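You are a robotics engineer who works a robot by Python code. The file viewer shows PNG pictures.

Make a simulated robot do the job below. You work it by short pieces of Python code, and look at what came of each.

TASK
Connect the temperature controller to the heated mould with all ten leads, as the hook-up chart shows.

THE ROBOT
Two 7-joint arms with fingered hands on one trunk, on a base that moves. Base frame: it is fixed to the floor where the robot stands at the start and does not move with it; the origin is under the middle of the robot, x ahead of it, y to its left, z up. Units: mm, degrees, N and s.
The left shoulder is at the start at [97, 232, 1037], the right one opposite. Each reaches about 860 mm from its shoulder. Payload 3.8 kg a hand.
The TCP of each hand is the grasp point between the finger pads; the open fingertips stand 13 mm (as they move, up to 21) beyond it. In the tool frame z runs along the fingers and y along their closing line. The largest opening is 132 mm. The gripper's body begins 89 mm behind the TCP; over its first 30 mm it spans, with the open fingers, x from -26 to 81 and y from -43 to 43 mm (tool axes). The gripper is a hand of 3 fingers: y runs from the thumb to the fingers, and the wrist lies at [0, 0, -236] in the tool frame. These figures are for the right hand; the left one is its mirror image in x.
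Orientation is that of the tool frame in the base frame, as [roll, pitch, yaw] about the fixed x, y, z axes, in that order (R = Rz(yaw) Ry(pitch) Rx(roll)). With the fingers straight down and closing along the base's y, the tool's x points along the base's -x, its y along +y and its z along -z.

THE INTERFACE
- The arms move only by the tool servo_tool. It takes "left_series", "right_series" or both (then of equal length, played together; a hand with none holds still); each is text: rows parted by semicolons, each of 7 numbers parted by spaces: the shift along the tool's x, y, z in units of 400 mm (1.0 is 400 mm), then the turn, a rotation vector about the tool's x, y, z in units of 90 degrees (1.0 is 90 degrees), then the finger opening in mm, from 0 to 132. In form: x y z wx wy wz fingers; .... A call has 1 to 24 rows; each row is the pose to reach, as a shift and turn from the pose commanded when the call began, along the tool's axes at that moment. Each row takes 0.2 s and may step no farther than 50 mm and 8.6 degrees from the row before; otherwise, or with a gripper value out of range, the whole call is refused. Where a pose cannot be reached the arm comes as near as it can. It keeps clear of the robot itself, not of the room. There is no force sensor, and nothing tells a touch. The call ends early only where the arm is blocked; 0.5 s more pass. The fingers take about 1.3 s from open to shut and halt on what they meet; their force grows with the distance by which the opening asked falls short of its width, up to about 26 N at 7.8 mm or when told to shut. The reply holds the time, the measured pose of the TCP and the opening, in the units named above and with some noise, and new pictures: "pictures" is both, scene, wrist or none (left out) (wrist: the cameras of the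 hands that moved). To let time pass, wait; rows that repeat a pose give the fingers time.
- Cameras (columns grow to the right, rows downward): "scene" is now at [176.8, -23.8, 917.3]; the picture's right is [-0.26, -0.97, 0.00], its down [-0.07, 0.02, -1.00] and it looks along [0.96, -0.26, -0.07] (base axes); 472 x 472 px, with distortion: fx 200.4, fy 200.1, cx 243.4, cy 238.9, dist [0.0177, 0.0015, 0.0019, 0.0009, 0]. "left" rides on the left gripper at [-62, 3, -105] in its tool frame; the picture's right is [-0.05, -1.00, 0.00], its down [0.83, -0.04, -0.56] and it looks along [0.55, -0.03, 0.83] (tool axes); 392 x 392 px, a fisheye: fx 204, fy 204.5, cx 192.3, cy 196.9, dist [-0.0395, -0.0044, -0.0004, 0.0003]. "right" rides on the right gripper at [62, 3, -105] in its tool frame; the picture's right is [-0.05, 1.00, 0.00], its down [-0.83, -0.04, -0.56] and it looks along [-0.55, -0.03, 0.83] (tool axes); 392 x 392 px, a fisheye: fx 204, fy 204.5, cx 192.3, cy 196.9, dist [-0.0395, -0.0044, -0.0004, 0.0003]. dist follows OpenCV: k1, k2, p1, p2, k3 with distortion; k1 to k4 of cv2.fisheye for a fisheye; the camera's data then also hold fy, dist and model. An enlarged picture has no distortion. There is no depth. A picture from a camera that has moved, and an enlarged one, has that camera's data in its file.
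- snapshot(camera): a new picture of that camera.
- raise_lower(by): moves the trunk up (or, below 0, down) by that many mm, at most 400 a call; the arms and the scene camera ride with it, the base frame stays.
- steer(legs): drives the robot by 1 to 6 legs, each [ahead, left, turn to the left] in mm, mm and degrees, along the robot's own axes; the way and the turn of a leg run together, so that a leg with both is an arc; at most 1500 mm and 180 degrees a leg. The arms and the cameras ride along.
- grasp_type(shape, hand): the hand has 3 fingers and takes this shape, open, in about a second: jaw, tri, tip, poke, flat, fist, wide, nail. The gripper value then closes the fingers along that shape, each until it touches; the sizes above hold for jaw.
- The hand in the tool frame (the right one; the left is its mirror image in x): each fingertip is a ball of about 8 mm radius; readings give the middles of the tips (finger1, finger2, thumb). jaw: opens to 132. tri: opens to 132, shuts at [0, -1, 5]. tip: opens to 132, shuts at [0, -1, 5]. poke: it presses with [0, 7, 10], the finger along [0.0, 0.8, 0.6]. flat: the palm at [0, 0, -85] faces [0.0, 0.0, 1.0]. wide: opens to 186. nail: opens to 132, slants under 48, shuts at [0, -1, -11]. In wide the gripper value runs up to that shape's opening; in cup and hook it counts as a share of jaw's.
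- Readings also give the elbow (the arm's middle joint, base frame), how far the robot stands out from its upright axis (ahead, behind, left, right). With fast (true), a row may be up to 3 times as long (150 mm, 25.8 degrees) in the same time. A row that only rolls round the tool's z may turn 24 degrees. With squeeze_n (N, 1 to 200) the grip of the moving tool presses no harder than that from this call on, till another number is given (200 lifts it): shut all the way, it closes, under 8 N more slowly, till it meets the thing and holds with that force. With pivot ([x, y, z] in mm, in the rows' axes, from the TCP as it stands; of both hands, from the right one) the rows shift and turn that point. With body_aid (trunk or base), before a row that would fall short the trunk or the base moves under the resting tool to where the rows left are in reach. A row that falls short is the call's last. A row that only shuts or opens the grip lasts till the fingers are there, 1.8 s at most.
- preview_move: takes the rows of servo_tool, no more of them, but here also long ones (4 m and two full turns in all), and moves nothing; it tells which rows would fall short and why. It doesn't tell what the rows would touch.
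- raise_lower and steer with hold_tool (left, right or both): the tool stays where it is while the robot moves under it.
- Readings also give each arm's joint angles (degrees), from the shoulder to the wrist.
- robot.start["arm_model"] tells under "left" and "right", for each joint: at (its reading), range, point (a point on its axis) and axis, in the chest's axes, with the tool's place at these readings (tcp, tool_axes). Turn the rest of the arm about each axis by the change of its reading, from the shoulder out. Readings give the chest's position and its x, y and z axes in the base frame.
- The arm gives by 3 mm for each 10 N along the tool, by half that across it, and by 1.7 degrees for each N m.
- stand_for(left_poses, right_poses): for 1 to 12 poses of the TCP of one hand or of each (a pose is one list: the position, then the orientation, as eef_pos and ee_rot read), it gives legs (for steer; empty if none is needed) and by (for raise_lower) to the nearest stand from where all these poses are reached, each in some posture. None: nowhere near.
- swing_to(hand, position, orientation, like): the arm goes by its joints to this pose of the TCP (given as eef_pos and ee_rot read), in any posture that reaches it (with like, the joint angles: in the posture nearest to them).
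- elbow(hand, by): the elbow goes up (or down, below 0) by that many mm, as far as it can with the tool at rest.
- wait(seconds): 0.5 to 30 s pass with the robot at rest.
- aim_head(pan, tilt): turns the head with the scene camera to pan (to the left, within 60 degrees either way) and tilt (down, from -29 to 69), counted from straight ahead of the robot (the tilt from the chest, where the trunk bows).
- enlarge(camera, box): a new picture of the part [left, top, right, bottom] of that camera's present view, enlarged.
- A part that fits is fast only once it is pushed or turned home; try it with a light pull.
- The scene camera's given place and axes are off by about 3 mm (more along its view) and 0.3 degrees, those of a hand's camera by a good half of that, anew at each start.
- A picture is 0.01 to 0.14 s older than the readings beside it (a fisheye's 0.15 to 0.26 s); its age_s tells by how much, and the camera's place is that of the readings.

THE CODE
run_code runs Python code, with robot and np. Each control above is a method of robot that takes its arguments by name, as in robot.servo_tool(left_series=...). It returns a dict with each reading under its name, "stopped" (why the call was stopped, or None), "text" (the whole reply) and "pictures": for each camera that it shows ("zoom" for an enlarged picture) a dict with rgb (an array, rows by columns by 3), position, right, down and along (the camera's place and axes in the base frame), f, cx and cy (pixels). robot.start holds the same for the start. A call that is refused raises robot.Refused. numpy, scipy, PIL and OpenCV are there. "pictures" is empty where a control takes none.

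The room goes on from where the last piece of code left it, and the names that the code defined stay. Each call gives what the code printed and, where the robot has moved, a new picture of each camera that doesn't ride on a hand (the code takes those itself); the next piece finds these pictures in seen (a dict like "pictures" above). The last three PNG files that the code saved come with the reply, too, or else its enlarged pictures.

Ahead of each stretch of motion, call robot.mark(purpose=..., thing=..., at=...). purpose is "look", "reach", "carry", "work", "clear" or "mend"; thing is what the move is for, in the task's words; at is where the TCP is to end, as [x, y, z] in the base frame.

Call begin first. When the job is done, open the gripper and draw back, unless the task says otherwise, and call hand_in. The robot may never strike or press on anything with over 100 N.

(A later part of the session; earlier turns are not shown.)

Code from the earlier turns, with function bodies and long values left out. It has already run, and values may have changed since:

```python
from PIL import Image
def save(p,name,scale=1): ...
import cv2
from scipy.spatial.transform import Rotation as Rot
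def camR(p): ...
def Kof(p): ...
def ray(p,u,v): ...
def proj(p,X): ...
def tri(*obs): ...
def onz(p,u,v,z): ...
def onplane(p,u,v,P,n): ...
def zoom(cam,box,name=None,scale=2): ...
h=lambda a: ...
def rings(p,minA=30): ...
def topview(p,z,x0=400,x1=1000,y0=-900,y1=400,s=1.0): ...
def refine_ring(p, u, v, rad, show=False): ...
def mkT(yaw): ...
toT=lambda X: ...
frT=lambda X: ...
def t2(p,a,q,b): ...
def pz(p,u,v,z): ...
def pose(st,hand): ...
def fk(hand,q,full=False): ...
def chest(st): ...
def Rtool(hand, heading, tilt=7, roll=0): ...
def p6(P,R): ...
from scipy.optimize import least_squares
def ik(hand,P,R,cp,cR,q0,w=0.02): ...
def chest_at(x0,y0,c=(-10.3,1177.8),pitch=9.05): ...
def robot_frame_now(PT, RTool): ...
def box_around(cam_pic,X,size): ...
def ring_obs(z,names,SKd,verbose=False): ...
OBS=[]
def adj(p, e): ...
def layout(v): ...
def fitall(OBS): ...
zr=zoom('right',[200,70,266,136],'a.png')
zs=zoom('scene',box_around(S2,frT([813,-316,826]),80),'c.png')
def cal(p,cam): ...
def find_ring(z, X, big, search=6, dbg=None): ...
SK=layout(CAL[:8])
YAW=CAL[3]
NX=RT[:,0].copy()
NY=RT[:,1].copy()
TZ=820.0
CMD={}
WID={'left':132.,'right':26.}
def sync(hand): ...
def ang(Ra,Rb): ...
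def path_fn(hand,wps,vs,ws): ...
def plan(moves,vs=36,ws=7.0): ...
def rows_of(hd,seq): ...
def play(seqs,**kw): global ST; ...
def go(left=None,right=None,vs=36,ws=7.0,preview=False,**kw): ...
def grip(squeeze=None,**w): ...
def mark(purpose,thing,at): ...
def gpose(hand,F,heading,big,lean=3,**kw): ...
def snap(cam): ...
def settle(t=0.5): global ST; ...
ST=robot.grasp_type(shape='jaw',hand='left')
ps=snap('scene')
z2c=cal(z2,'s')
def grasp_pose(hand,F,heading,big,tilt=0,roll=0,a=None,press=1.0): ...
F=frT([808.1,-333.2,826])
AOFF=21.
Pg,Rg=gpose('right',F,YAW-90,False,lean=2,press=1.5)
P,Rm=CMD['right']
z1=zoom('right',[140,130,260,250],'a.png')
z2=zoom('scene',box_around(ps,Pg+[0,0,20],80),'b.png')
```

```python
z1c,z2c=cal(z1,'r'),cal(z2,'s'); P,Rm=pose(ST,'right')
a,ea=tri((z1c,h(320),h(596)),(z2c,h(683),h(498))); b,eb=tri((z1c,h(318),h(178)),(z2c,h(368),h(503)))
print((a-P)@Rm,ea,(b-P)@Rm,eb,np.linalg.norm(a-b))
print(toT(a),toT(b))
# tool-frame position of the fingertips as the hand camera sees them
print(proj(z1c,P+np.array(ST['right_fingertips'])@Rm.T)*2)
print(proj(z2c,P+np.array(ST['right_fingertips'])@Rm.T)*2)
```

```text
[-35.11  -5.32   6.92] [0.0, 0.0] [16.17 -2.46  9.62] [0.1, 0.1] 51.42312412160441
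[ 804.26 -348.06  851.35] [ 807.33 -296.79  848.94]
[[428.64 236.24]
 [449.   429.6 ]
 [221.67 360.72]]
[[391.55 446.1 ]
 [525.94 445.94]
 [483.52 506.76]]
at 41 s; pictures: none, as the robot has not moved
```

```python
from scipy.spatial import ConvexHull
DIM={False:dict(r=6.0,L=28.0,pr=1.65,pl=14.0,b0=4.1,b1=2.5,bl=10.0,ch=0.6),True:dict(r=9.7,L=28.0,pr=2.8,pl=10.0,b0=4.2,b1=3.2,bl=10.0,ch=0.5)}
def frame(yaw,pitch,roll=0):
    # columns: axis, left, up
    return Rot.from_euler('ZYX',[yaw,-pitch,roll],degrees=True).as_matrix()
def circ(s_,r,n=48,ph=0): 
    a=np.arange(n)*2*np.pi/n+ph; return np.c_[np.full(n,s_),r*np.cos(a),r*np.sin(a)]
def parts(big,D=None):
    D=D or DIM[big]; n=6 if big else 48; c=D['ch']
    body=np.r_[circ(0,D['r']-c,n),circ(-c,D['r'],n),circ(-D['L']+c,D['r'],n),circ(-D['L'],D['r']-c,n)]
    boot=np.r_[circ(-D['L'],D['b0'],24),circ(-D['L']-D['bl'],D['b1'],24)]
    pin=np.r_[circ(0,D['pr'],24),circ(D['pl']-D['pr'],D['pr'],24),circ(D['pl']-0.4*D['pr'],0.75*D['pr'],24),circ(D['pl'],0.3*D['pr'],24)]
    return {'body':body,'boot':boot,'pin':pin}
def classes(rgb,col):
    hsv=cv2.cvtColor(cv2.GaussianBlur(rgb,(0,0),0.7),cv2.COLOR_RGB2HSV).astype(float); H=hsv[...,0]*2; S=hsv[...,1]/255; V=hsv[...,2]/255
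    dh=lambda c: np.abs((H-c+180)%360-180)
    body={'red':(dh(356)<12)&(S>0.5),'yellow':(dh(50)<14)&(S>0.5),'green':(dh(135)<20)&(S>0.45),'blue':(dh(226)<13)&(S>0.5),'white':(S<0.13)&(V>0.33)}[col]&(V>0.12)
    finger=(dh(175)<17)&(S>0.36)
    return {'body':body,'boot':(V<0.27)&((S<0.4)|(V<0.1)),'pin':(S<0.22),'finger':finger}
def contour(z,v,big,D=None,step=3.0):
    Rp=frame(*v[3:6]); out={}; hulls={}
    for nm,pts in parts(big,D).items():
        uv=proj(z,v[:3]+pts@Rp.T); hv=ConvexHull(uv).vertices; hulls[nm]=uv[hv]
        a=uv[hv]; b=np.roll(a,-1,0); ia=hv; ib=np.roll(hv,-1); ln=np.linalg.norm(b-a,axis=1); cs=np.r_[0,np.cumsum(ln)]
        t=np.arange(0,cs[-1],step); k=np.searchsorted(cs,t,side='right')-1; fr=(t-cs[k])/ln[k]
        d=(b-a)[k]/ln[k,None]; out[nm]=[a[k]+(b-a)[k]*fr[:,None],np.c_[d[:,1],-d[:,0]],ia[k],ib[k],fr]
    ins=lambda nm,q,m=0: np.array([cv2.pointPolygonTest(hulls[nm].astype(np.float32),(float(x),float(y)),True)>-m for x,y in q])
    behind=np.dot(v[:3]-Rp[:,0]*28-z['position'],Rp[:,0])>0
    keep={'body':~ins('boot',out['body'][0],2)&~ins('pin',out['body'][0],2),'pin':~ins('body',out['pin'][0],3),'boot':np.ones(len(out['boot'][0]),bool) if behind else ~ins('body',out['boot'][0],2)}
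    return {nm:[x[keep[nm]] for x in o] for nm,o in out.items()},hulls
def edges(z,v,big,col,rng,D=None,use=('body','boot','pin')):
    if '_c' not in z or z['_c'][0]!=col: z['_c']=(col,classes(z['rgb'],col),cv2.GaussianBlur(z['rgb'].astype(np.float32),(0,0),0.8))
    _,cl,im=z['_c']; n=im.shape[0]; ct,_=contour(z,v,big,D); res=[]
    tt=np.arange(-rng-3,rng+3.01,0.5)
    for nm in use:
        q,nr,ia,ib,fr=ct[nm]
        if not len(q): continue
        X=(q[:,None,0]+tt*nr[:,None,0]).astype(np.float32); Y=(q[:,None,1]+tt*nr[:,None,1]).astype(np.float32)
        pr=cv2.remap(im,X,Y,cv2.INTER_LINEAR,borderMode=cv2.BORDER_REPLICATE)
        gm=np.linalg.norm(np.gradient(pr,axis=1),axis=2)*2
        smp=lambda m: cv2.remap(m.astype(np.float32),X,Y,cv2.INTER_LINEAR)
        ci=smp(cl[nm]); fg=smp(cl['finger']); 
        inside=np.roll(ci,5,1); outs=np.roll(ci,-5,1); fo=np.maximum(np.roll(fg,-5,1),np.roll(fg,-8,1))
        sc=gm*inside*(1-(0.8 if nm!='pin' and not(col=='white' and nm=='body') else 0.0)*outs)*np.exp(-0.5*(tt/(rng*0.9))**2)
        sc[:,:6]=0; sc[:,-6:]=0; k=sc.argmax(1); I=np.arange(len(q))
        ok=(sc[I,k]>3.5)&(fo[I,k]<0.3)&(q.min(1)>4)&(q.max(1)<n-5)
        km=np.clip(k,1,len(tt)-2); den=gm[I,km-1]-2*gm[I,km]+gm[I,km+1]; sub=np.where(den<-1e-6,np.clip(0.5*(gm[I,km-1]-gm[I,km+1])/np.minimum(den,-1e-6),-1,1),0)
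        e=q+nr*(tt[k]+0.5*sub)[:,None]
        if ok.any(): res.append((nm,e[ok],nr[ok],ia[ok],ib[ok],fr[ok]))
    return res
def fitplug(zs_,v0,big,col,free=(0,1,2,3,4),rngs=(14,9,6,4,3,3),prior=(6,6,6,12,12,60),D=None,dimfree=(),use=('body','boot','pin')):
    v=np.array(v0,float); v0=v.copy(); D=dict(D or DIM[big]); free=list(free)+([5] if big and 5 not in free else [])
    for rng in rngs:
        E=[edges(z,v,big,col,rng,D,use) for z in zs_]
        def f(x):
            vv=v.copy(); vv[free]=x[:len(free)]; DD=dict(D)
            for k_,val in zip(dimfree,x[len(free):]): DD[k_]=val
            Rp=frame(*vv[3:6]); pt=parts(big,DD); r_=[]
            for z,Ez in zip(zs_,E):
                for nm,e,nr,ia,ib,fr in Ez:
                    uv=proj(z,vv[:3]+pt[nm]@Rp.T); q=uv[ia]*(1-fr[:,None])+uv[ib]*fr[:,None]
                    r_.append(((q-e)*nr).sum(1)*(0.7 if nm=='boot' else 1))
            r_.append(((vv-v0)/np.array(prior))[free]*2)
            return np.concatenate(r_)
        s_=least_squares(f,np.r_[v[free],[D[k_] for k_ in dimfree]],loss='cauchy',f_scale=max(0.7,rng/4),max_nfev=15)
        v[free]=s_.x[:len(free)]
        for k_,val in zip(dimfree,s_.x[len(free):]): D[k_]=val
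    rr=s_.fun[:-len(free)]
    info=dict(n=[sum(len(e[1]) for e in Ez) for Ez in E],med=round(float(np.median(np.abs(rr))),2),inl=round(float(np.mean(np.abs(rr)<1.2)),2))
    if dimfree: info['D']={k_:round(D[k_],2) for k_ in dimfree}
    return v,info,E
def overlay(z,v=None,big=False,E=None,pts=(),scale=2,crop=None):
    im=cv2.resize(z['rgb'],None,fx=scale,fy=scale,interpolation=cv2.INTER_CUBIC); S=lambda q:(np.array(q)+0.5)*scale-0.5
    if v is not None:
        ct,_=contour(z,v,big)
        for nm in ct:
            for q in S(ct[nm][0]): cv2.circle(im,tuple(np.round(q*8).astype(int)),8,(255,0,255),-1,cv2.LINE_AA,3)
    for X in pts:
        q=np.round(S(proj(z,X))).astype(int); cv2.drawMarker(im,tuple(q),(0,255,255),cv2.MARKER_CROSS,12,1)
    if crop:
        c=S(proj(z,v[:3]-frame(*v[3:6])[:,0]*10)); n=im.shape[0]; x0,y0=[int(min(max(a-crop/2,0),max(n-crop,0))) for a in c]; im=im[y0:y0+crop,x0:x0+crop]
    return im
def show(ims,name):
    H=max(i.shape[0] for i in ims); Image.fromarray(np.hstack([np.pad(i,((0,H-i.shape[0]),(0,0),(0,0))) for i in ims])).save(name)
def vec(F,f,roll=0): return np.r_[F,np.degrees(np.arctan2(f[1],f[0])),np.degrees(np.arcsin(f[2]/np.linalg.norm(f))),roll]
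def vstr(v): return 'F %s yaw %.1f pitch %.1f roll %.0f'%(toT(v[:3]),v[3]-YAW,v[4],v[5])
f_=(a-b)/np.linalg.norm(a-b); v0=vec(a-14*f_,f_); print(vstr(v0))
v,info,E=fitplug([z1c,z2c],v0+[.5,.5,.5,2,-2,0],False,'red',dimfree=('r','L','pr','pl','b0','b1','bl')); print(vstr(v),info)
v2,info,E=fitplug([z1c],v0+[.5,.5,.5,2,-2,0],False,'red'); print(vstr(v2),info)
v3,info,E=fitplug([cal(zr,'r'),cal(zs,'s')],vec(frT([809.1,-331.3,826]),-NY),False,'red',dimfree=('r','L','pr','pl','b0','b1','bl')); print(vstr(v3),info)
show([overlay(z1c,v,crop=560),overlay(z2c,v,crop=560)],'a.png')
```

```text
F [ 805.09 -334.1   850.7 ] yaw -93.4 pitch 2.7 roll 0
F [ 805.23 -334.63  850.55] yaw -93.1 pitch 2.4 roll 0 {'n': [114, 62], 'med': 0.28, 'inl': 0.91, 'D': {'r': np.float64(5.77), 'L': np.float64(28.16), 'pr': np.float64(0.0), 'pl': np.float64(-287.92), 'b0': np.float64(4.22), 'b1': np.float64(4.15), 'bl': np.float64(8.45)}}
F [ 805.03 -335.77  848.77] yaw -93.3 pitch 3.6 roll 0 {'n': [117], 'med': 0.46, 'inl': 0.78}
F [ 808.68 -331.39  826.56] yaw -90.4 pitch 1.0 roll 0 {'n': [159, 142], 'med': 0.33, 'inl': 0.83, 'D': {'r': np.float64(5.79), 'L': np.float64(28.01), 'pr': np.float64(-0.12), 'pl': np.float64(-80592.64), 'b0': np.float64(4.36), 'b1': np.float64(2.58), 'bl': np.float64(9.69)}}
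at 41 s; pictures: a.png
```

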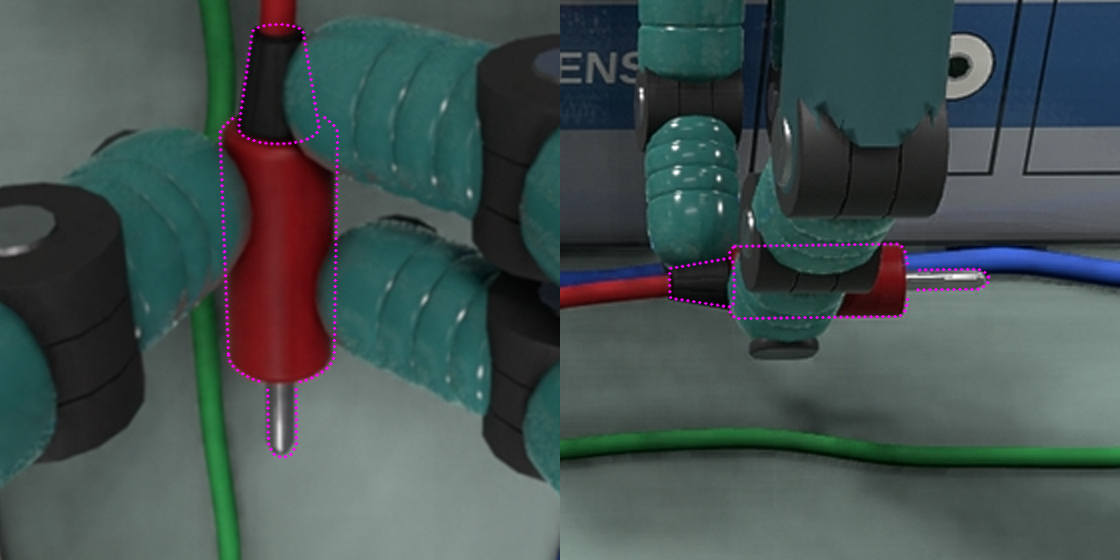

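```python
DIM[False].update(r=5.8,pr=1.5,pl=13.7,b0=4.3,b1=2.55,bl=9.8)
INH={}
def store(hand,v):
    P,Rm=pose(ST,hand); Rp=frame(*v[3:6]); INH[hand]=((v[:3]-P)@Rm,Rm.T@Rp); print(hand,'in hand F',INH[hand][0],'axis',INH[hand][1][:,0])
def predict(hand,st=None):
    P,Rm=pose(st or ST,hand); Ft,Rt=INH[hand]; e=Rot.from_matrix(Rm@Rt).as_euler('ZYX',degrees=True)
    return np.r_[P+Rm@Ft,e[0],-e[1],e[2]]
def hand_for(hand,F,tilt,roll=0,dyaw=0):
    # hand pose that puts the plug's face at F with its pin square to the panel in plan; the hand leans back by tilt
    Ft,Rt=INH[hand]; Rm=Rtool(hand,YAW,tilt,roll); f=Rm@Rt[:,0]
    Rm=mkT(YAW+dyaw-np.degrees(np.arctan2(f[1],f[0])))@Rm
    return np.array(F)-Rm@Ft,Rm
def hand_for_tip(hand,T,big,tilt,roll=0,dyaw=0):
    P,Rm=hand_for(hand,T,tilt,roll,dyaw); return P-Rm@INH[hand][1][:,0]*DIM[big]['pl'],Rm
store('right',v)
Pp,Rp_=hand_for_tip('right',SK['SB']-NX*7,False,0); print(toT(Pp))
P,Rm=CMD['right']
mark('carry','right plug of the thin red lead',Pp)
go(right=[(frT([798,-350,888]),Rtool('right',YAW-65,0,1),0),(frT([800,-400,878]),Rtool('right',YAW-15,0,0),0),(Pp,Rp_,0,14)])
settle()
def look(hand,X,hs=110,ss=80):
    ph=snap(hand); ps=snap('scene')
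    return cal(zoom(hand,box_around(cal(ph,hand),X,hs)),hand),cal(zoom('scene',box_around(cal(ps,'s'),X,ss)),'s')
vp=predict('right'); zh,zs_=look('right',vp[:3]-NX*5)
show([overlay(zh,vp,pts=[SK['SB']]),overlay(zs_,vp,pts=[SK['SB']],crop=784)],'a.png')
save(snap('left'),'b.png',2)
```

```text
right in hand F [-21.67  -4.4    7.81] axis [-1.   -0.05 -0.05]
[ 822.38 -405.3   867.23]
right n 15 t 44.2 T [ 822.32 -405.67  866.8 ] err [-0.06 -0.37 -0.43] rot [ 0.3   0.01 -0.38] w 0.2
  left T [761.58 253.06 985.1 ] err [-0.55 -0.3  -0.5 ] rot [0. 0. 0.] w 23.0 [[-11.4, 19.1, 4.4], [11.5, 18.9, 5.4], [0.1, -21.7, 4.4]]
  right T [ 822.33 -405.77  866.9 ] err [-0.04 -0.47 -0.33] rot [ 0.3  -0.09 -0.48] w 0.2 [[12.8, 3.9, 4.7], [-11.6, 3.0, 4.7], [0.1, -6.2, 3.4]]
at 45 s; pictures: scene, a.png, b.png
```

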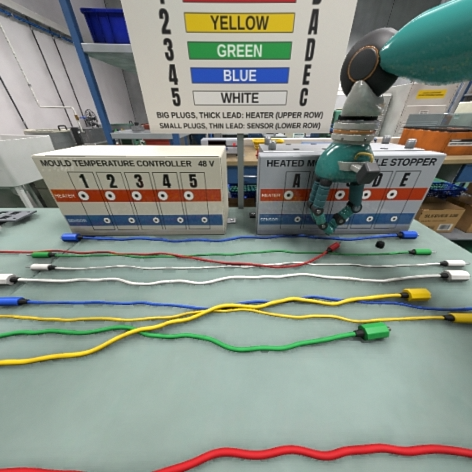

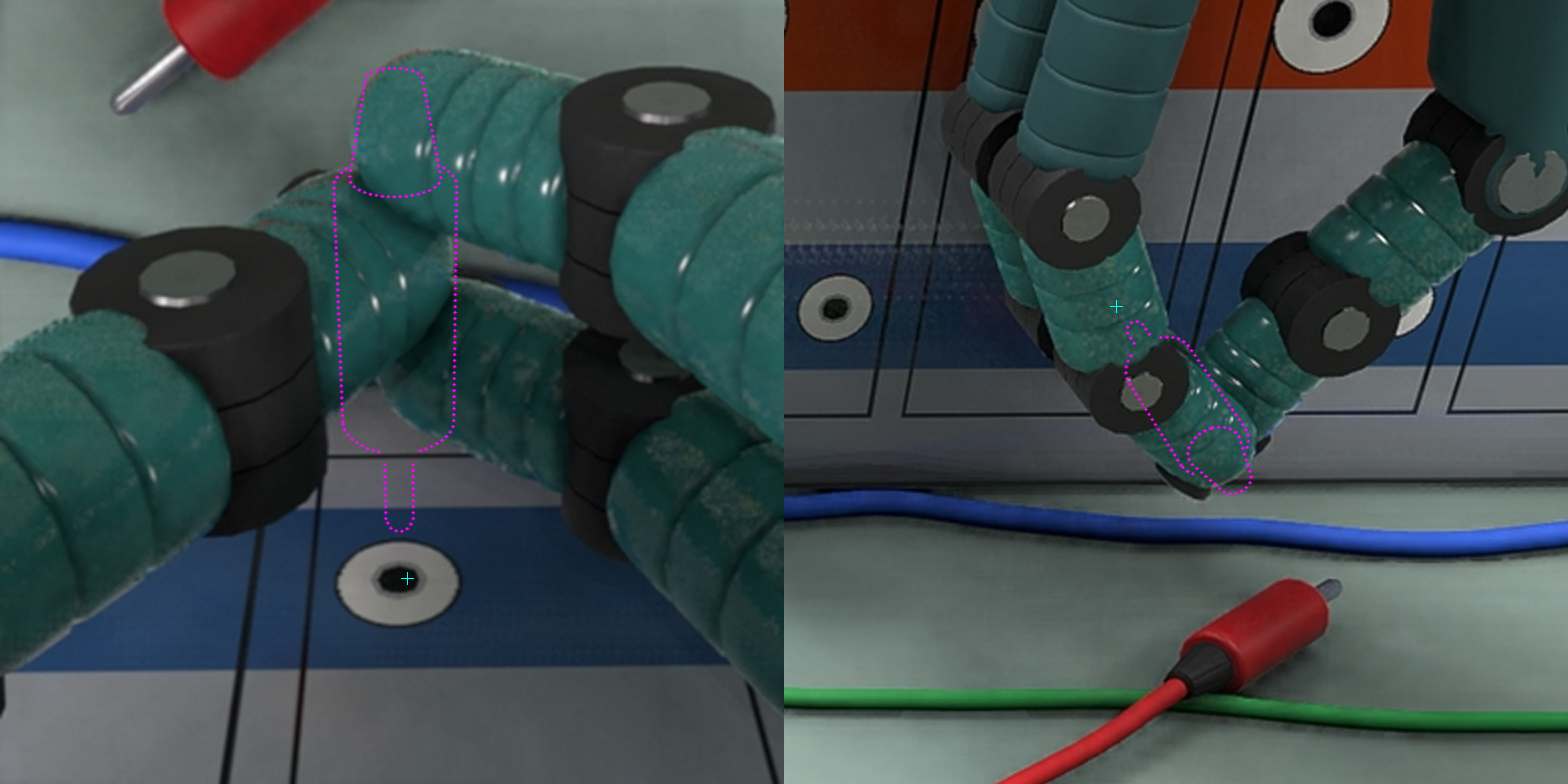

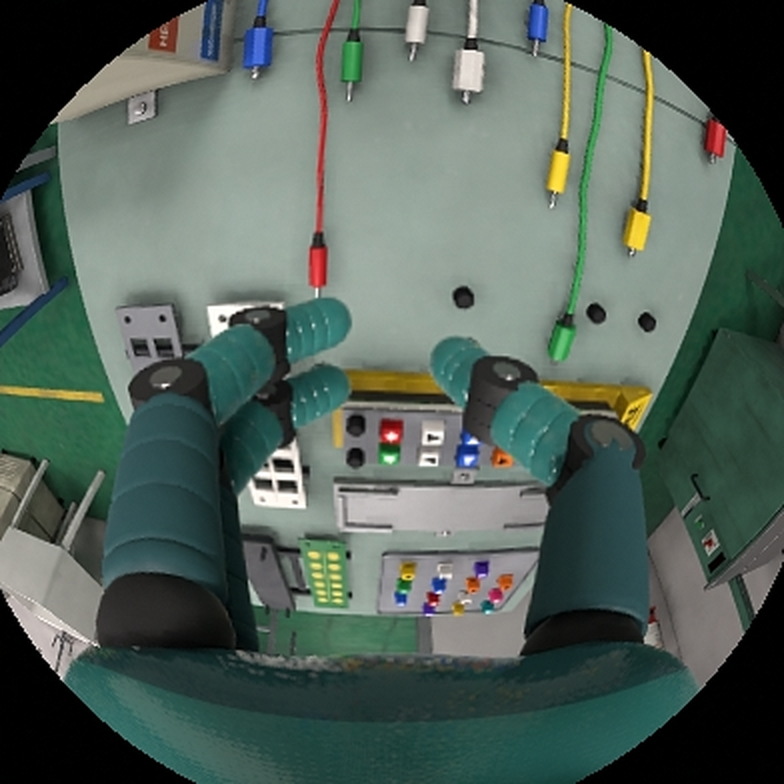

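```python
for k in ('SB',):
    zraw=zoom('right',box_around(snap('right'),SK[k],80)); uv,sc_,d,rr,inl=find_ring(cal(zraw,'r'),SK[k],False); print(k,sc_,d,rr,inl); OBS.append(('r',zraw,k,*uv))
zh,zs_=look('right',frT([812,-408,826]),110,80)
a=onz(zs_,*proj(zs_,frT([826,-424,826])),826)
show([overlay(zh),overlay(zs_)],'a.png')
```

```text
SB 0.8707480430603027 [ 1.04 -0.53] 6.694839251448968 1.0
at 45 s; pictures: a.png
```

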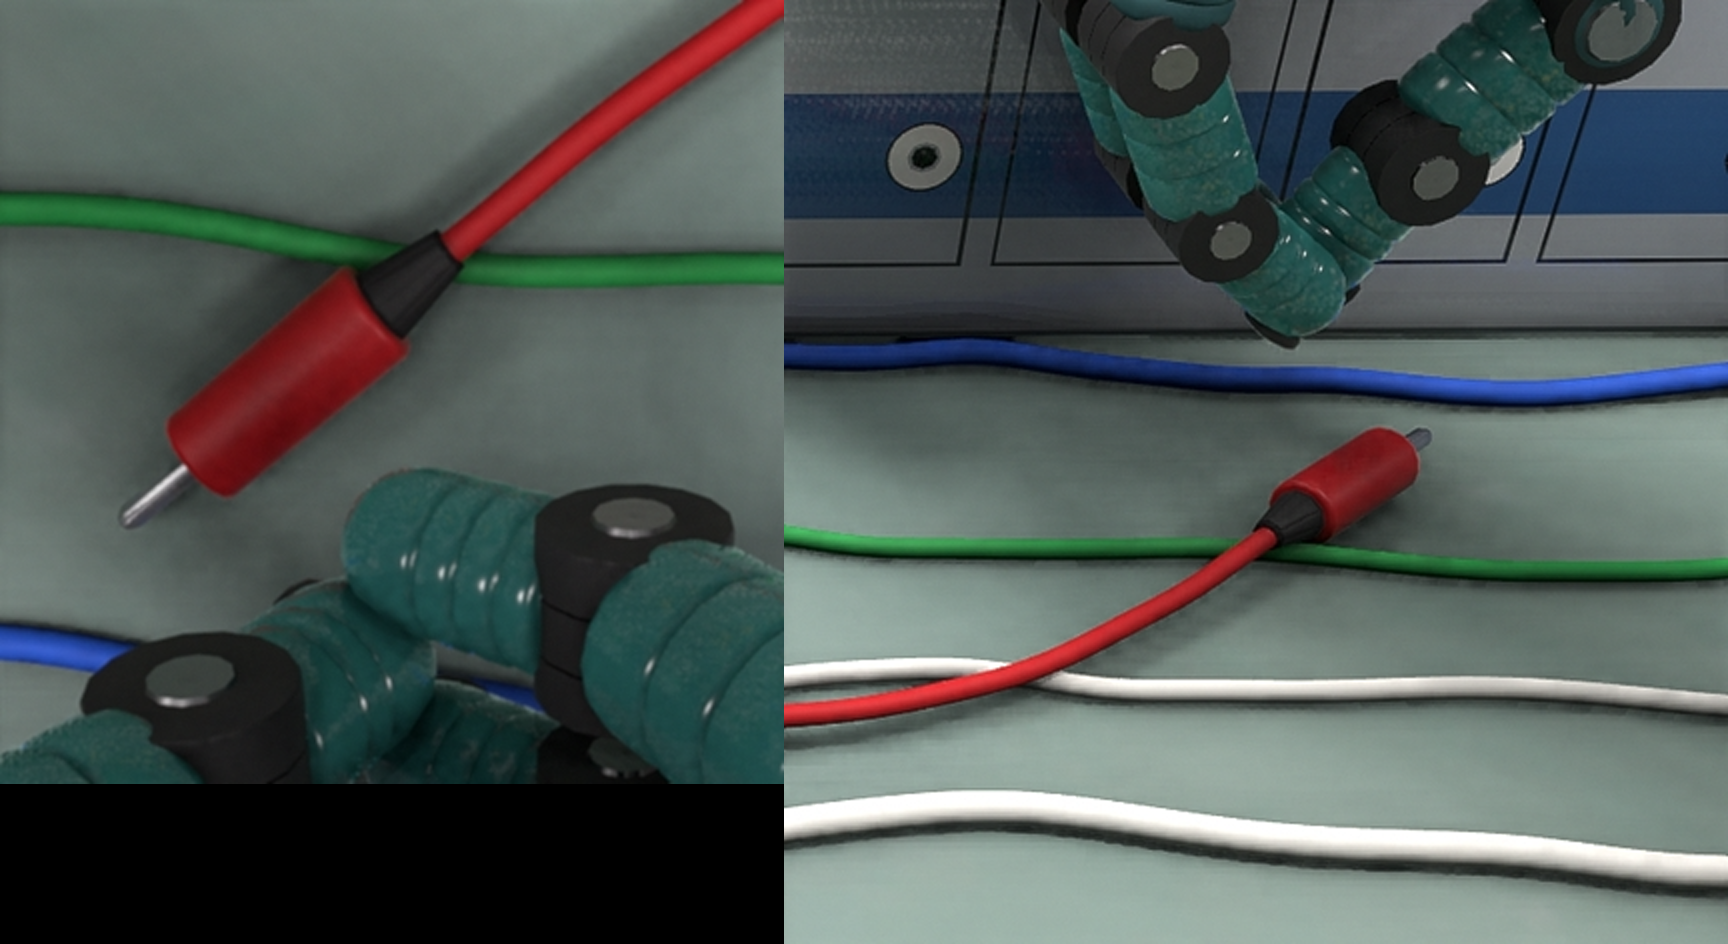

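```python
s=fitall(OBS); CAL=s.x.copy(); print(CAL); SK=layout(CAL[:8]); PX=CAL[0]
def seed(z,tip,boot,big):
    zz=TZ+(8.4 if big else 5.8); a=onz(z,*tip,zz); b=onz(z,*boot,zz); f=(a-b)/np.linalg.norm(a-b)
    return vec(b+f*(DIM[big]['L']+DIM[big]['bl']),f)
zh,zs_=look('right',frT([812,-408,826]),110,80)
v0=seed(zh,(h(121),h(524)),(h(452),h(246)),False); print(vstr(v0))
vR,info,E=fitplug([zh,zs_],v0,False,'red'); print(vstr(vR),info)
pl=cal(snap('left'),'l'); Xl=onz(pl,h(318),h(262),826); zl=cal(zoom('left',box_around(pl,Xl,66)),'l')
vL,info,E=fitplug([zl],vec(Xl+NY*14,NY),False,'red',free=(0,1,3)); print(vstr(vL),info)
def tview(p,C,half=80,s=4,z=824):
    c=toT(C); gq=np.arange(-half,half,1/s); A,B=np.meshgrid(gq,gq)
    Xs=frT(np.c_[c[0]-B.ravel(),c[1]-A.ravel(),np.full(A.size,z)]); uv=proj(p,Xs).astype(np.float32)
    im=cv2.remap(p['rgb'],uv[:,0].reshape(A.shape),uv[:,1].reshape(A.shape),cv2.INTER_CUBIC)
    px=lambda X:(int(round((c[1]-toT(X)[1]+half)*s)),int(round((c[0]-toT(X)[0]+half)*s)))
    cv2.line(im,px(frT([PX,147,0])),px(frT([PX,-605,0])),(255,255,0),1)
    return im,px,s
def digits(shape,w):
    # (tip, middle knuckle, upper knuckle) in (y,z) for fingers and thumb at opening w
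    d=(w-24)/2
    if shape=='nail': return [(20+d,-11),(41.2+d,-16),(57+d*.7,-47)],[(-22.4-d,-11.7),(-41.7-d,-13.3),(-57.6-d*.7,-47)]
    return [(19.6+d,5),(33+d,-10),(43.8+d*.7,-43)],[(-21.8-d,4.2),(-33.4-d,-13),(-52.7-d*.7,-41)]
def footprint(tv,P,Rm,shape,w):
    im,px,s=tv; fi,th=digits(shape,w)
    for x,ch in ((12,fi),(-12,fi),(0,th)):
        for k,(y,z) in enumerate(ch):
            cv2.circle(im,px(P+Rm@[x,y,z]),int((8,9,10)[k]*s),((255,0,255),(255,128,0),(0,255,255))[k],1,cv2.LINE_AA)
    return im
def npose(hand,v,tilt=0,lean=1.0,a=21.,press=1.0,dy=0):
    Rg=Rtool(hand,v[3],tilt,lean if hand=='right' else -lean); f=frame(v[3],0)[:,0]
    P=v[:3]-f*a-Rg@np.array([0,-1.2+dy,-11.2])
    tips=np.array([[12,16,-11],[-12,16,-11],[0,-18,-11.7]])@Rg.T
    P[2]=TZ+9.3-tips[:,2].min()-press
    return P,Rg
PgR,RgR=npose('right',vR); PgL,RgL=npose('left',vL); print(toT(PgR),toT(PgL))
zw=cal(zoom('scene',box_around(cal(snap('scene'),'s'),vR[:3],110)),'s')
zlw=cal(zoom('left',box_around(pl,Xl,150)),'l')
show([footprint(tview(zw,PgR),PgR,RgR,'nail',22),footprint(tview(zlw,PgL),PgL,RgL,'nail',22)],'a.png')
show([overlay(zh,vR,crop=600),overlay(zl,vL,crop=600)],'b.png')
```

```text
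[865.02  79.21 915.25 -10.26  52.02 410.24  55.06  26.03   1.78  -1.     2.34  -0.15   0.18   0.13   1.39  -0.31   0.81   0.1   -0.03   0.     0.
   0.     0.     0.     0.     0.  ]
F [ 813.9  -430.84  825.8 ] yaw -51.7 pitch 0.0 roll 0
F [ 814.15 -430.34  826.79] yaw -51.2 pitch -1.6 roll 0 {'n': [171, 84], 'med': 0.33, 'inl': 0.91}
F [807.43 295.75 826.  ] yaw 88.9 pitch 0.0 roll 0 {'n': [151], 'med': 0.33, 'inl': 0.87}
[ 802.07 -413.11  817.02] [808.4  274.72 817.02]
at 45 s; pictures: a.png, b.png
```

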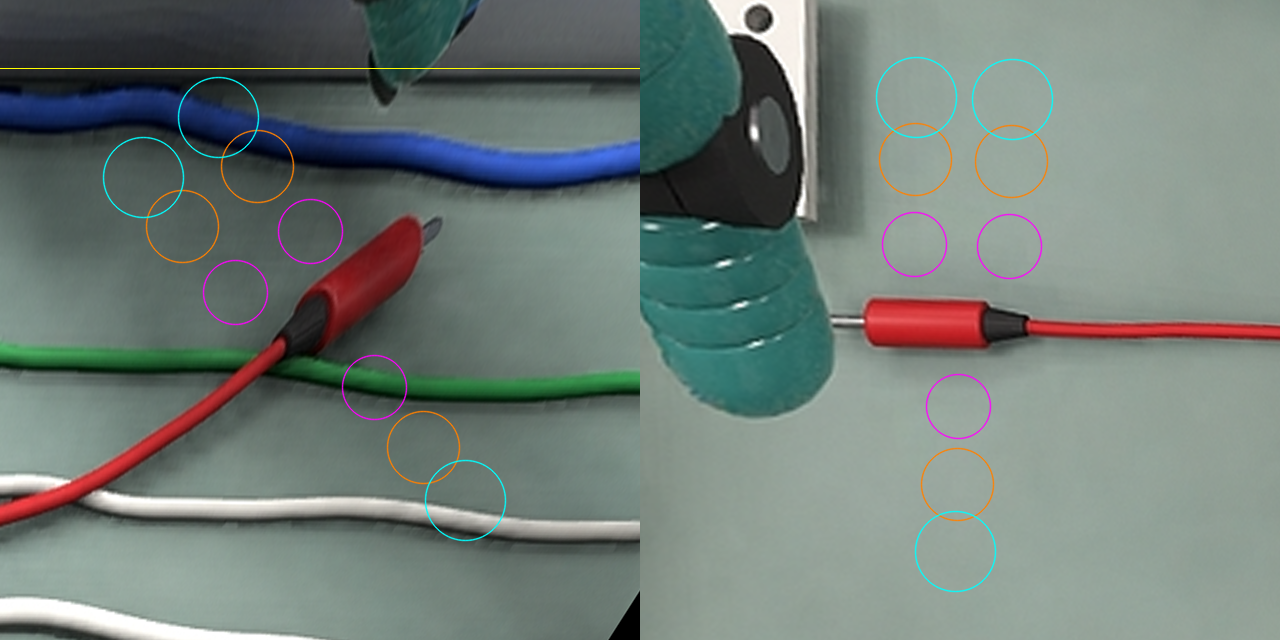

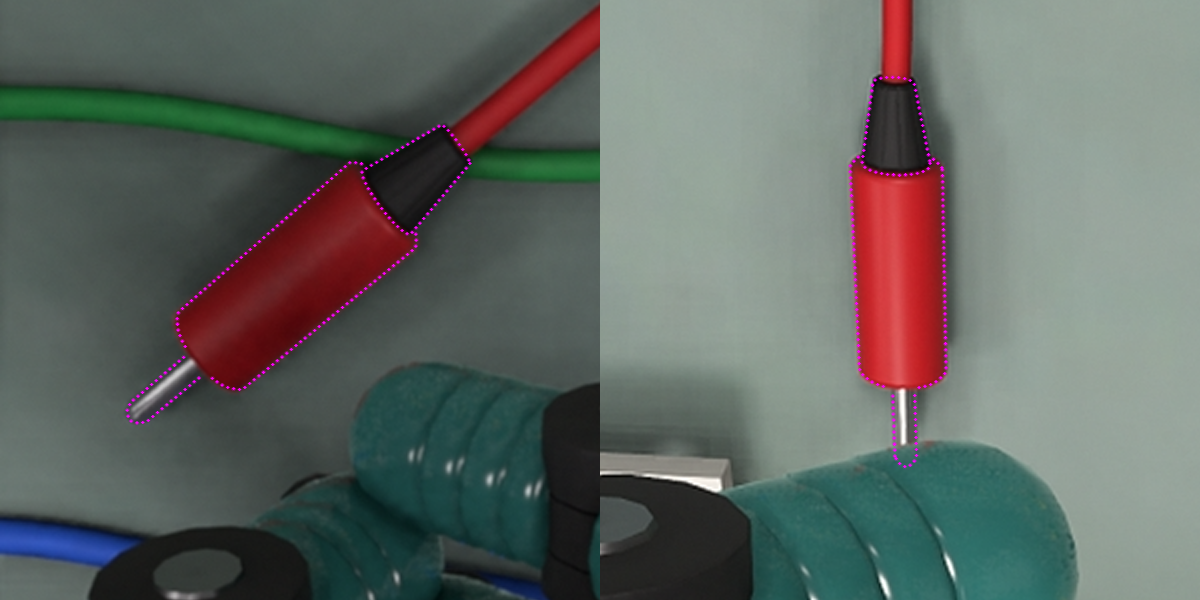

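```python
mark('reach','left plug of the thin red lead',PgL)
ST=robot.grasp_type(shape='nail',hand='left'); sync('left'); WID['left']=132.
go(left=[(PgL+frT([-12,-4,70]),RgL,30),(PgL+[0,0,18],RgL,23,24)]); settle()
zh,zs_=cal(zoom('left',box_around(cal(snap('left'),'l'),vL[:3]-NY*12,120)),'l'),None
vL2,info,E=fitplug([zh],vL,False,'red',free=(0,1,3)); print(vstr(vL2),info)
vL3,info,E=fitplug([zh,zl],vL,False,'red',free=(0,1,2,3)); print(vstr(vL3),info)
show([overlay(zh,vL2)],'a.png')
```

```text
left n 7 t 47.5 T [810.19 273.65 835.  ] err [ 1.79 -1.07 -0.02] rot [0.   0.   0.02] w 44.4
  left T [810.11 273.54 834.8 ] err [ 1.71 -1.19 -0.22] rot [0.   0.   0.02] w 24.8 [[-12.3, 17.9, -11.7], [12.9, 18.0, -11.9], [-0.5, -21.8, -13.2]]
  right T [ 822.25 -405.89  866.9 ] err [-0.12 -0.58 -0.33] rot [ 0.3  -0.09 -0.48] w 0.2 [[12.8, 3.9, 4.7], [-11.6, 3.0, 4.7], [0.1, -6.2, 3.4]]
F [806.28 295.6  826.  ] yaw 89.1 pitch 0.0 roll 0 {'n': [163], 'med': 0.52, 'inl': 0.83}
F [806.62 293.58 830.17] yaw 88.9 pitch 0.0 roll 0 {'n': [176, 144], 'med': 0.61, 'inl': 0.75}
at 48 s; pictures: scene, a.png
```

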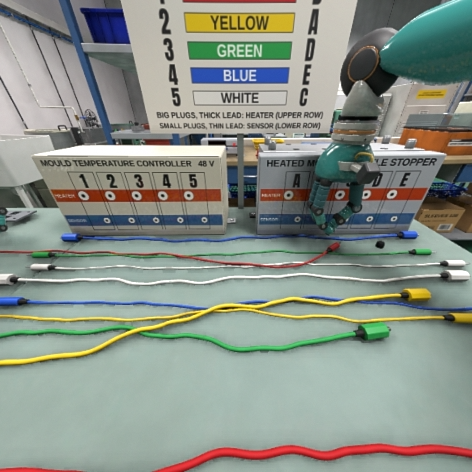

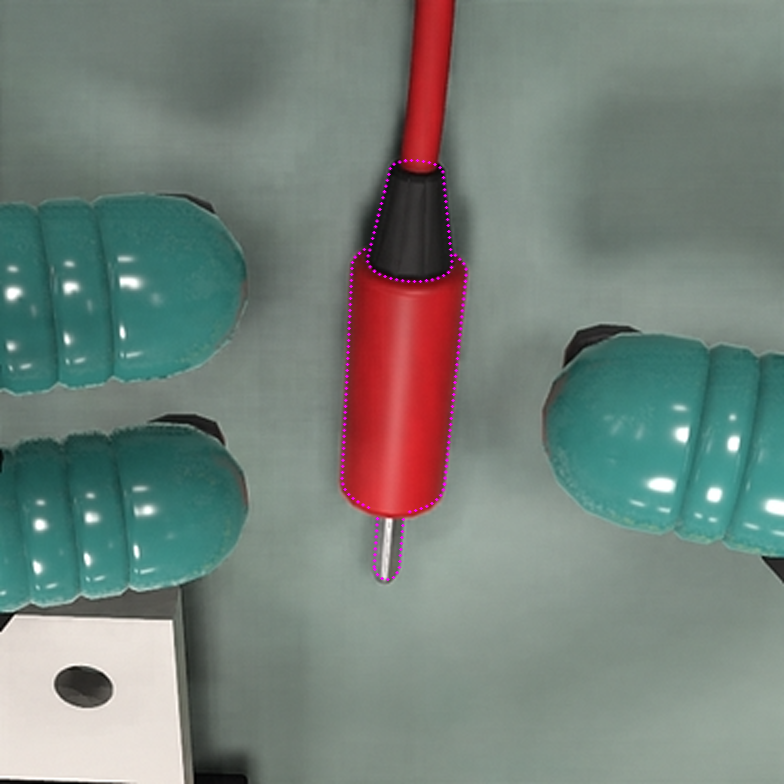

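```python
P,Rm=pose(ST,'left'); print(proj(zh,P+np.array(ST['left_fingertips'])@Rm.T)*2)
zsl=cal(zoom('scene',box_around(cal(snap('scene'),'s'),vL[:3],80)),'s')
Pc,Rc=CMD['left']
go(left=[(Pc+frT([-1.5,0.5,-18.5]),Rc,23,9)]); settle()
grip(squeeze=5,left=0); settle()
zh=cal(zoom('left',box_around(cal(snap('left'),'l'),vL[:3]-NY*12,120)),'l')
mark('carry','left plug of the thin red lead',SK['S1']-NX*21)
go(left=[(CMD['left'][0]+[0,0,24],Rc,0,8)]); settle()
zh2=cal(zoom('left',box_around(cal(snap('left'),'l'),vL[:3]-NY*12+[0,0,24],120)),'l')
show([overlay(zh),overlay(zh2)],'a.png')
```

```text
[[157.28 289.31]
 [166.93 526.32]
 [606.93 435.44]]
left n 3 t 49.3 T [808.45 275.37 817.  ] err [1.55 0.15 0.48] rot [0.   0.   0.02] w 22.8
  left T [808.26 275.34 816.9 ] err [1.36 0.11 0.38] rot [0.   0.1  0.02] w 22.9 [[-11.6, 19.9, -10.4], [11.6, 19.8, -10.9], [0.0, -19.6, -12.0]]
  right T [ 822.17 -406.    866.7 ] err [-0.21 -0.7  -0.53] rot [ 0.3   0.01 -0.48] w 0.2 [[12.8, 3.9, 4.7], [-11.6, 3.0, 4.7], [0.1, -6.2, 3.4]]
left n 1 t 50.5 T [808.11 275.01 817.  ] err [ 1.21 -0.22  0.48] rot [0.   0.1  0.02] w 11.2
  left T [808.33 274.94 817.  ] err [ 1.43 -0.28  0.48] rot [0.   0.   0.02] w 7.4 [[-11.7, 9.7, -11.2], [12.0, 10.8, -11.2], [0.2, -13.8, -11.8]]
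  right T [ 821.99 -406.14  866.7 ] err [-0.38 -0.83 -0.53] rot [ 0.3  -0.09 -0.48] w 0.2 [[12.8, 3.9, 4.7], [-11.6, 3.0, 4.7], [0.1, -6.2, 3.4]]
left n 3 t 52.2 T [808.73 275.52 840.7 ] err [1.83 0.3  0.18] rot [0.   0.   0.02] w 6.8
  left T [808.65 275.41 840.4 ] err [ 1.75  0.18 -0.12] rot [0.   0.   0.02] w 6.8 [[-11.7, 9.7, -11.2], [12.0, 10.8, -11.2], [0.2, -13.8, -11.8]]
  right T [ 822.27 -405.98  866.9 ] err [-0.11 -0.68 -0.33] rot [ 0.3  -0.09 -0.48] w 0.2 [[12.8, 3.9, 4.7], [-11.6, 3.0, 4.7], [0.1, -6.2, 3.4]]
at 53 s; pictures: scene, a.png
```

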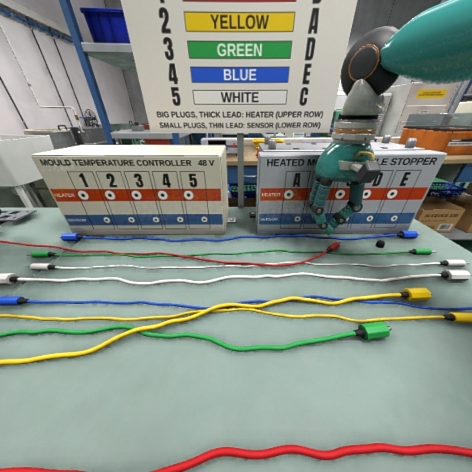

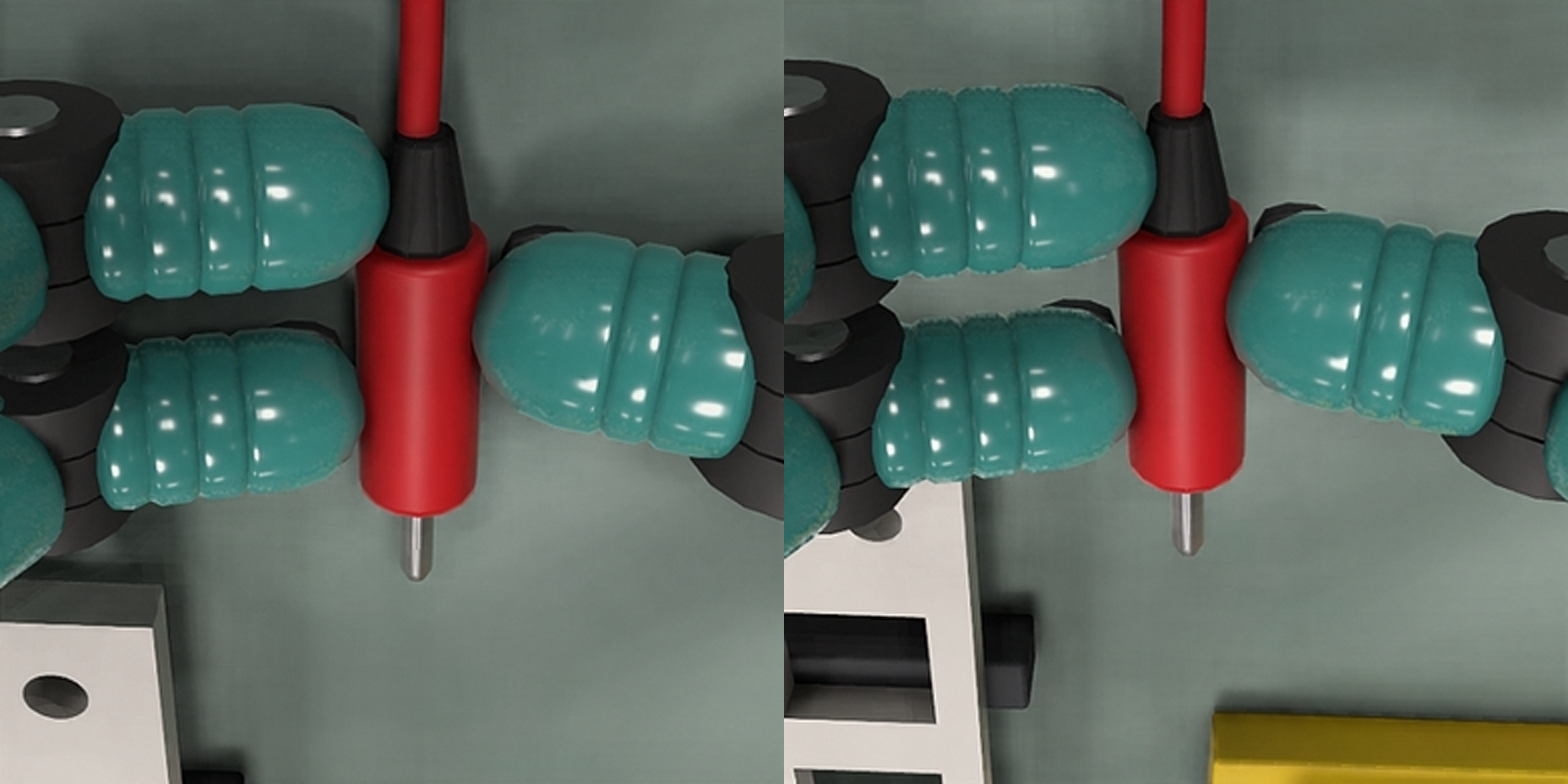

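```python
P,Rm=pose(ST,'left')
v,info,E=fitplug([zh2],vec(P+Rm@[20.5,-2,-8.7],Rm[:,0]),False,'red',prior=(3,3,1.5,6,4,60)); print(vstr(v),info); store('left',v)
sync('left')
Pp,Rp_=hand_for_tip('left',SK['S1']-NX*8,False,1); print(toT(Pp))
mark('carry','left plug of the thin red lead',Pp)
go(left=[(frT([785,215,885]),Rtool('left',YAW+72,0,0),0),(frT([778,100,880]),Rtool('left',YAW+22,0,0),0),(Pp-NX*16+[0,2,4],Rp_,0),(Pp,Rp_,0,12)])
settle()
vp=predict('left'); zh,zs_=look('left',vp[:3]-NX*8,120)
show([overlay(zh,vp,pts=[SK['S1']]),overlay(zs_,vp,pts=[SK['S1']],crop=784)],'a.png')
```

```text
F [805.52 293.96 849.16] yaw 93.5 pitch -1.0 roll 0 {'n': [136], 'med': 0.27, 'inl': 0.87}
left in hand F [18.49 -3.34 -8.82] axis [ 1.   -0.08  0.02]
[824.77  51.49 851.02]
left n 19 t 56.9 T [824.35  50.81 851.7 ] err [-0.42 -0.68  0.68] rot [-0.19  0.12 -0.13] w 5.9
  left T [824.09  50.56 851.6 ] err [-0.68 -0.94  0.58] rot [-0.19  0.12 -0.13] w 5.9 [[-12.0, 10.4, -9.8], [12.0, 10.8, -11.2], [0.2, -13.8, -11.8]]
  right T [ 822.17 -406.    866.7 ] err [-0.21 -0.7  -0.53] rot [ 0.3  -0.09 -0.48] w 0.2 [[12.8, 3.9, 4.7], [-11.6, 3.0, 4.7], [0.1, -6.2, 3.4]]
at 58 s; pictures: scene, a.png
```

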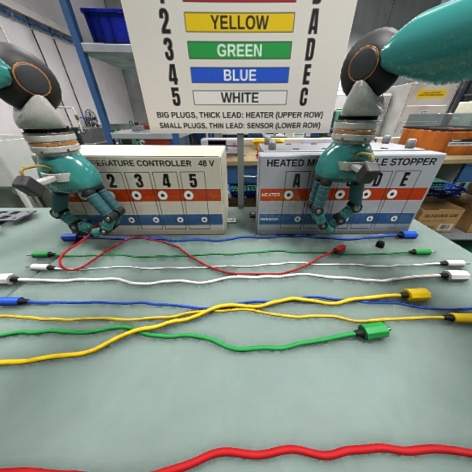

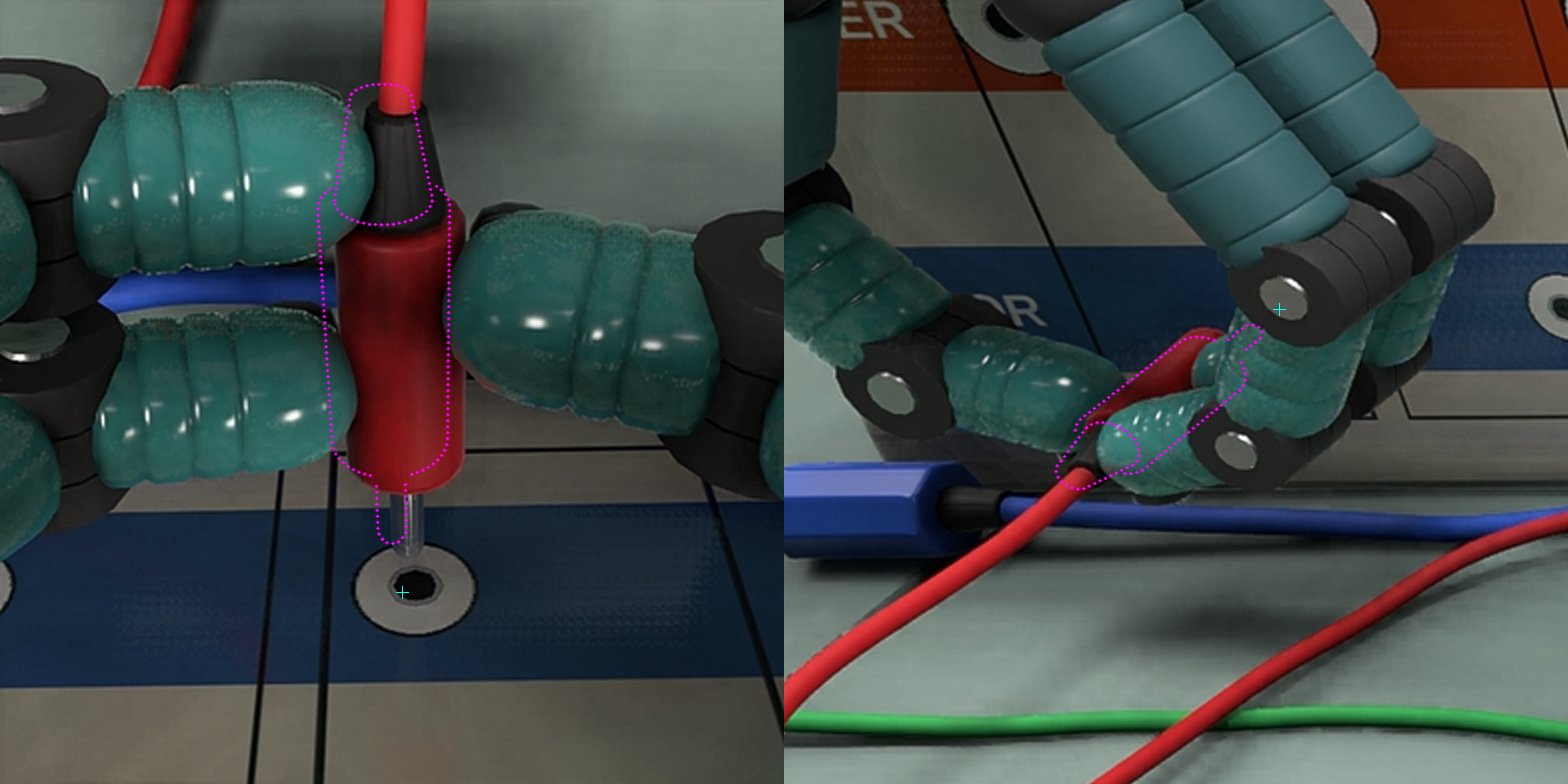

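```python
pl=snap('left'); save(pl,'b.png',2)
for k in ('S1','S2','H1','H2'):
    zraw=zoom('left',box_around(pl,SK[k],80)); uv,sc_,d,rr,inl=find_ring(cal(zraw,'l'),SK[k],k[0]=='H'); print(k,round(sc_,2),d,round(rr,2),inl)
    if sc_>0.7 and inl>0.7: OBS.append(('l',zraw,k,*uv))
s=fitall(OBS); CAL=s.x.copy(); print(CAL); SK=layout(CAL[:8]); PX=CAL[0]
def pin_to_rings(z,keys,verbose=True):
    # shift the camera across its view so that the rings seen fall where the layout has them
    A=[];b=[];used=[]; n=z['rgb'].shape[0]
    for k in keys:
        u,v=proj(z,SK[k]); dist=np.linalg.norm(SK[k]-z['position']); m=(9.7 if k[0]=='H' else 6.65)*z['f']/dist*0.9
        if not(m<u<n-m and m<v<n-m) or (SK[k]-z['position'])@camR(z)[:,2]<0: continue
        try: uv,sc_,d,rr,inl=find_ring(z,SK[k],k[0]=='H',search=4)
        except Exception: continue
        if sc_>0.55 and inl>0.55 and abs(rr-(9.7 if k[0]=='H' else 6.67))<0.25:
            o,dr=ray(z,*uv); M=np.eye(3)-np.outer(dr,dr); A.append(M); b.append(M@(SK[k]-o)); used.append((k,np.round(d,1).tolist()))
    q=dict(z); q.pop('_c',None)
    if A:
        sh=np.linalg.solve(sum(A)+0.05*np.eye(3),sum(b)); q['position']=z['position']+sh
    if verbose: print('   rings',used)
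    return q,len(A)
def cam_predict(hand,z):
    Fc,Rc=INC[hand]; Rw=camR(z); e=Rot.from_matrix(Rw@Rc).as_euler('ZYX',degrees=True); return np.r_[z['position']+Rw@Fc,e[0],-e[1],e[2]]
INC={}
def cam_store(hand,z,v): Rw=camR(z); INC[hand]=((v[:3]-z['position'])@Rw,Rw.T@frame(*v[3:6]))
def measure(hand,sock,col,prior=(3,3,3,6,6,30),rngs=(10,7,5,4,3,3),v0=None):
    big=sock[0]=='H'; ph=cal(snap(hand),hand); vp=cam_predict(hand,ph) if v0 is None else v0
    X=vp[:3]-frame(*vp[3:6])[:,0]*9
    zh=cal(zoom(hand,box_around(ph,X,130)),hand); ps=cal(snap('scene'),'s'); zs_=cal(zoom('scene',box_around(ps,X+[0,0,(0 if big else 12)],80)),'s')
    zh,_=pin_to_rings(zh,[sock]); zs_,_=pin_to_rings(zs_,list(SK))
    if v0 is None: vp=cam_predict(hand,zh)
    v,info,E=fitplug([zh,zs_],vp,big,col,prior=prior,rngs=rngs,use=('body','boot')); cam_store(hand,zh,v)
    f=frame(*v[3:6])[:,0]; tip=v[:3]+f*DIM[big]['pl']
    print(hand,sock,'face',toT(v[:3]-SK[sock]),'tip',toT(tip-SK[sock]),'yaw %.1f pitch %.1f roll %.0f'%(v[3]-YAW,v[4],v[5]),info)
    return v,[overlay(zh,v,big,pts=[SK[sock]],crop=640),overlay(zs_,v,big,pts=[SK[sock]],crop=640)]
zt=cal(zoom('left',box_around(pl,SK['S1']-NX*30,120)),'l')
v,info,E=fitplug([zt],predict('left'),False,'red',prior=(3,3,1.5,6,4,60)); cam_store('left',zt,v); print(vstr(v),info)
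v,ims=measure('left','S1','red'); show(ims,'a.png')
```

```text
S1 0.82 [-1.37  0.67] 6.61 0.9444444444444444
S2 0.51 [-1.2   0.84] 6.6 0.5694444444444444
H1 0.77 [-1.28  0.64] 9.6 0.7638888888888888
H2 0.83 [-1.17  0.71] 9.62 0.8055555555555556
[864.99  79.21 915.18 -10.26  52.03 410.25  55.05  26.     1.75  -0.93   2.33  -0.15   0.18   0.13   1.4   -0.31   0.9    0.11  -0.03  -0.01  -1.09
   0.54  -0.4    0.05  -0.09  -0.04]
F [844.19  52.67 862.15] yaw 0.2 pitch 1.9 roll 1 {'n': [121], 'med': 0.36, 'inl': 0.88}
   rings [('S1', [0.0, 0.1])]
   rings [('S2', [0.0, 0.0])]
left S1 face [-19.91  -0.79   1.21] tip [-6.23 -0.79  1.94] yaw -0.0 pitch 3.0 roll 1 {'n': [94, 28], 'med': 0.28, 'inl': 0.93}
at 58 s; pictures: b.png, a.png
```

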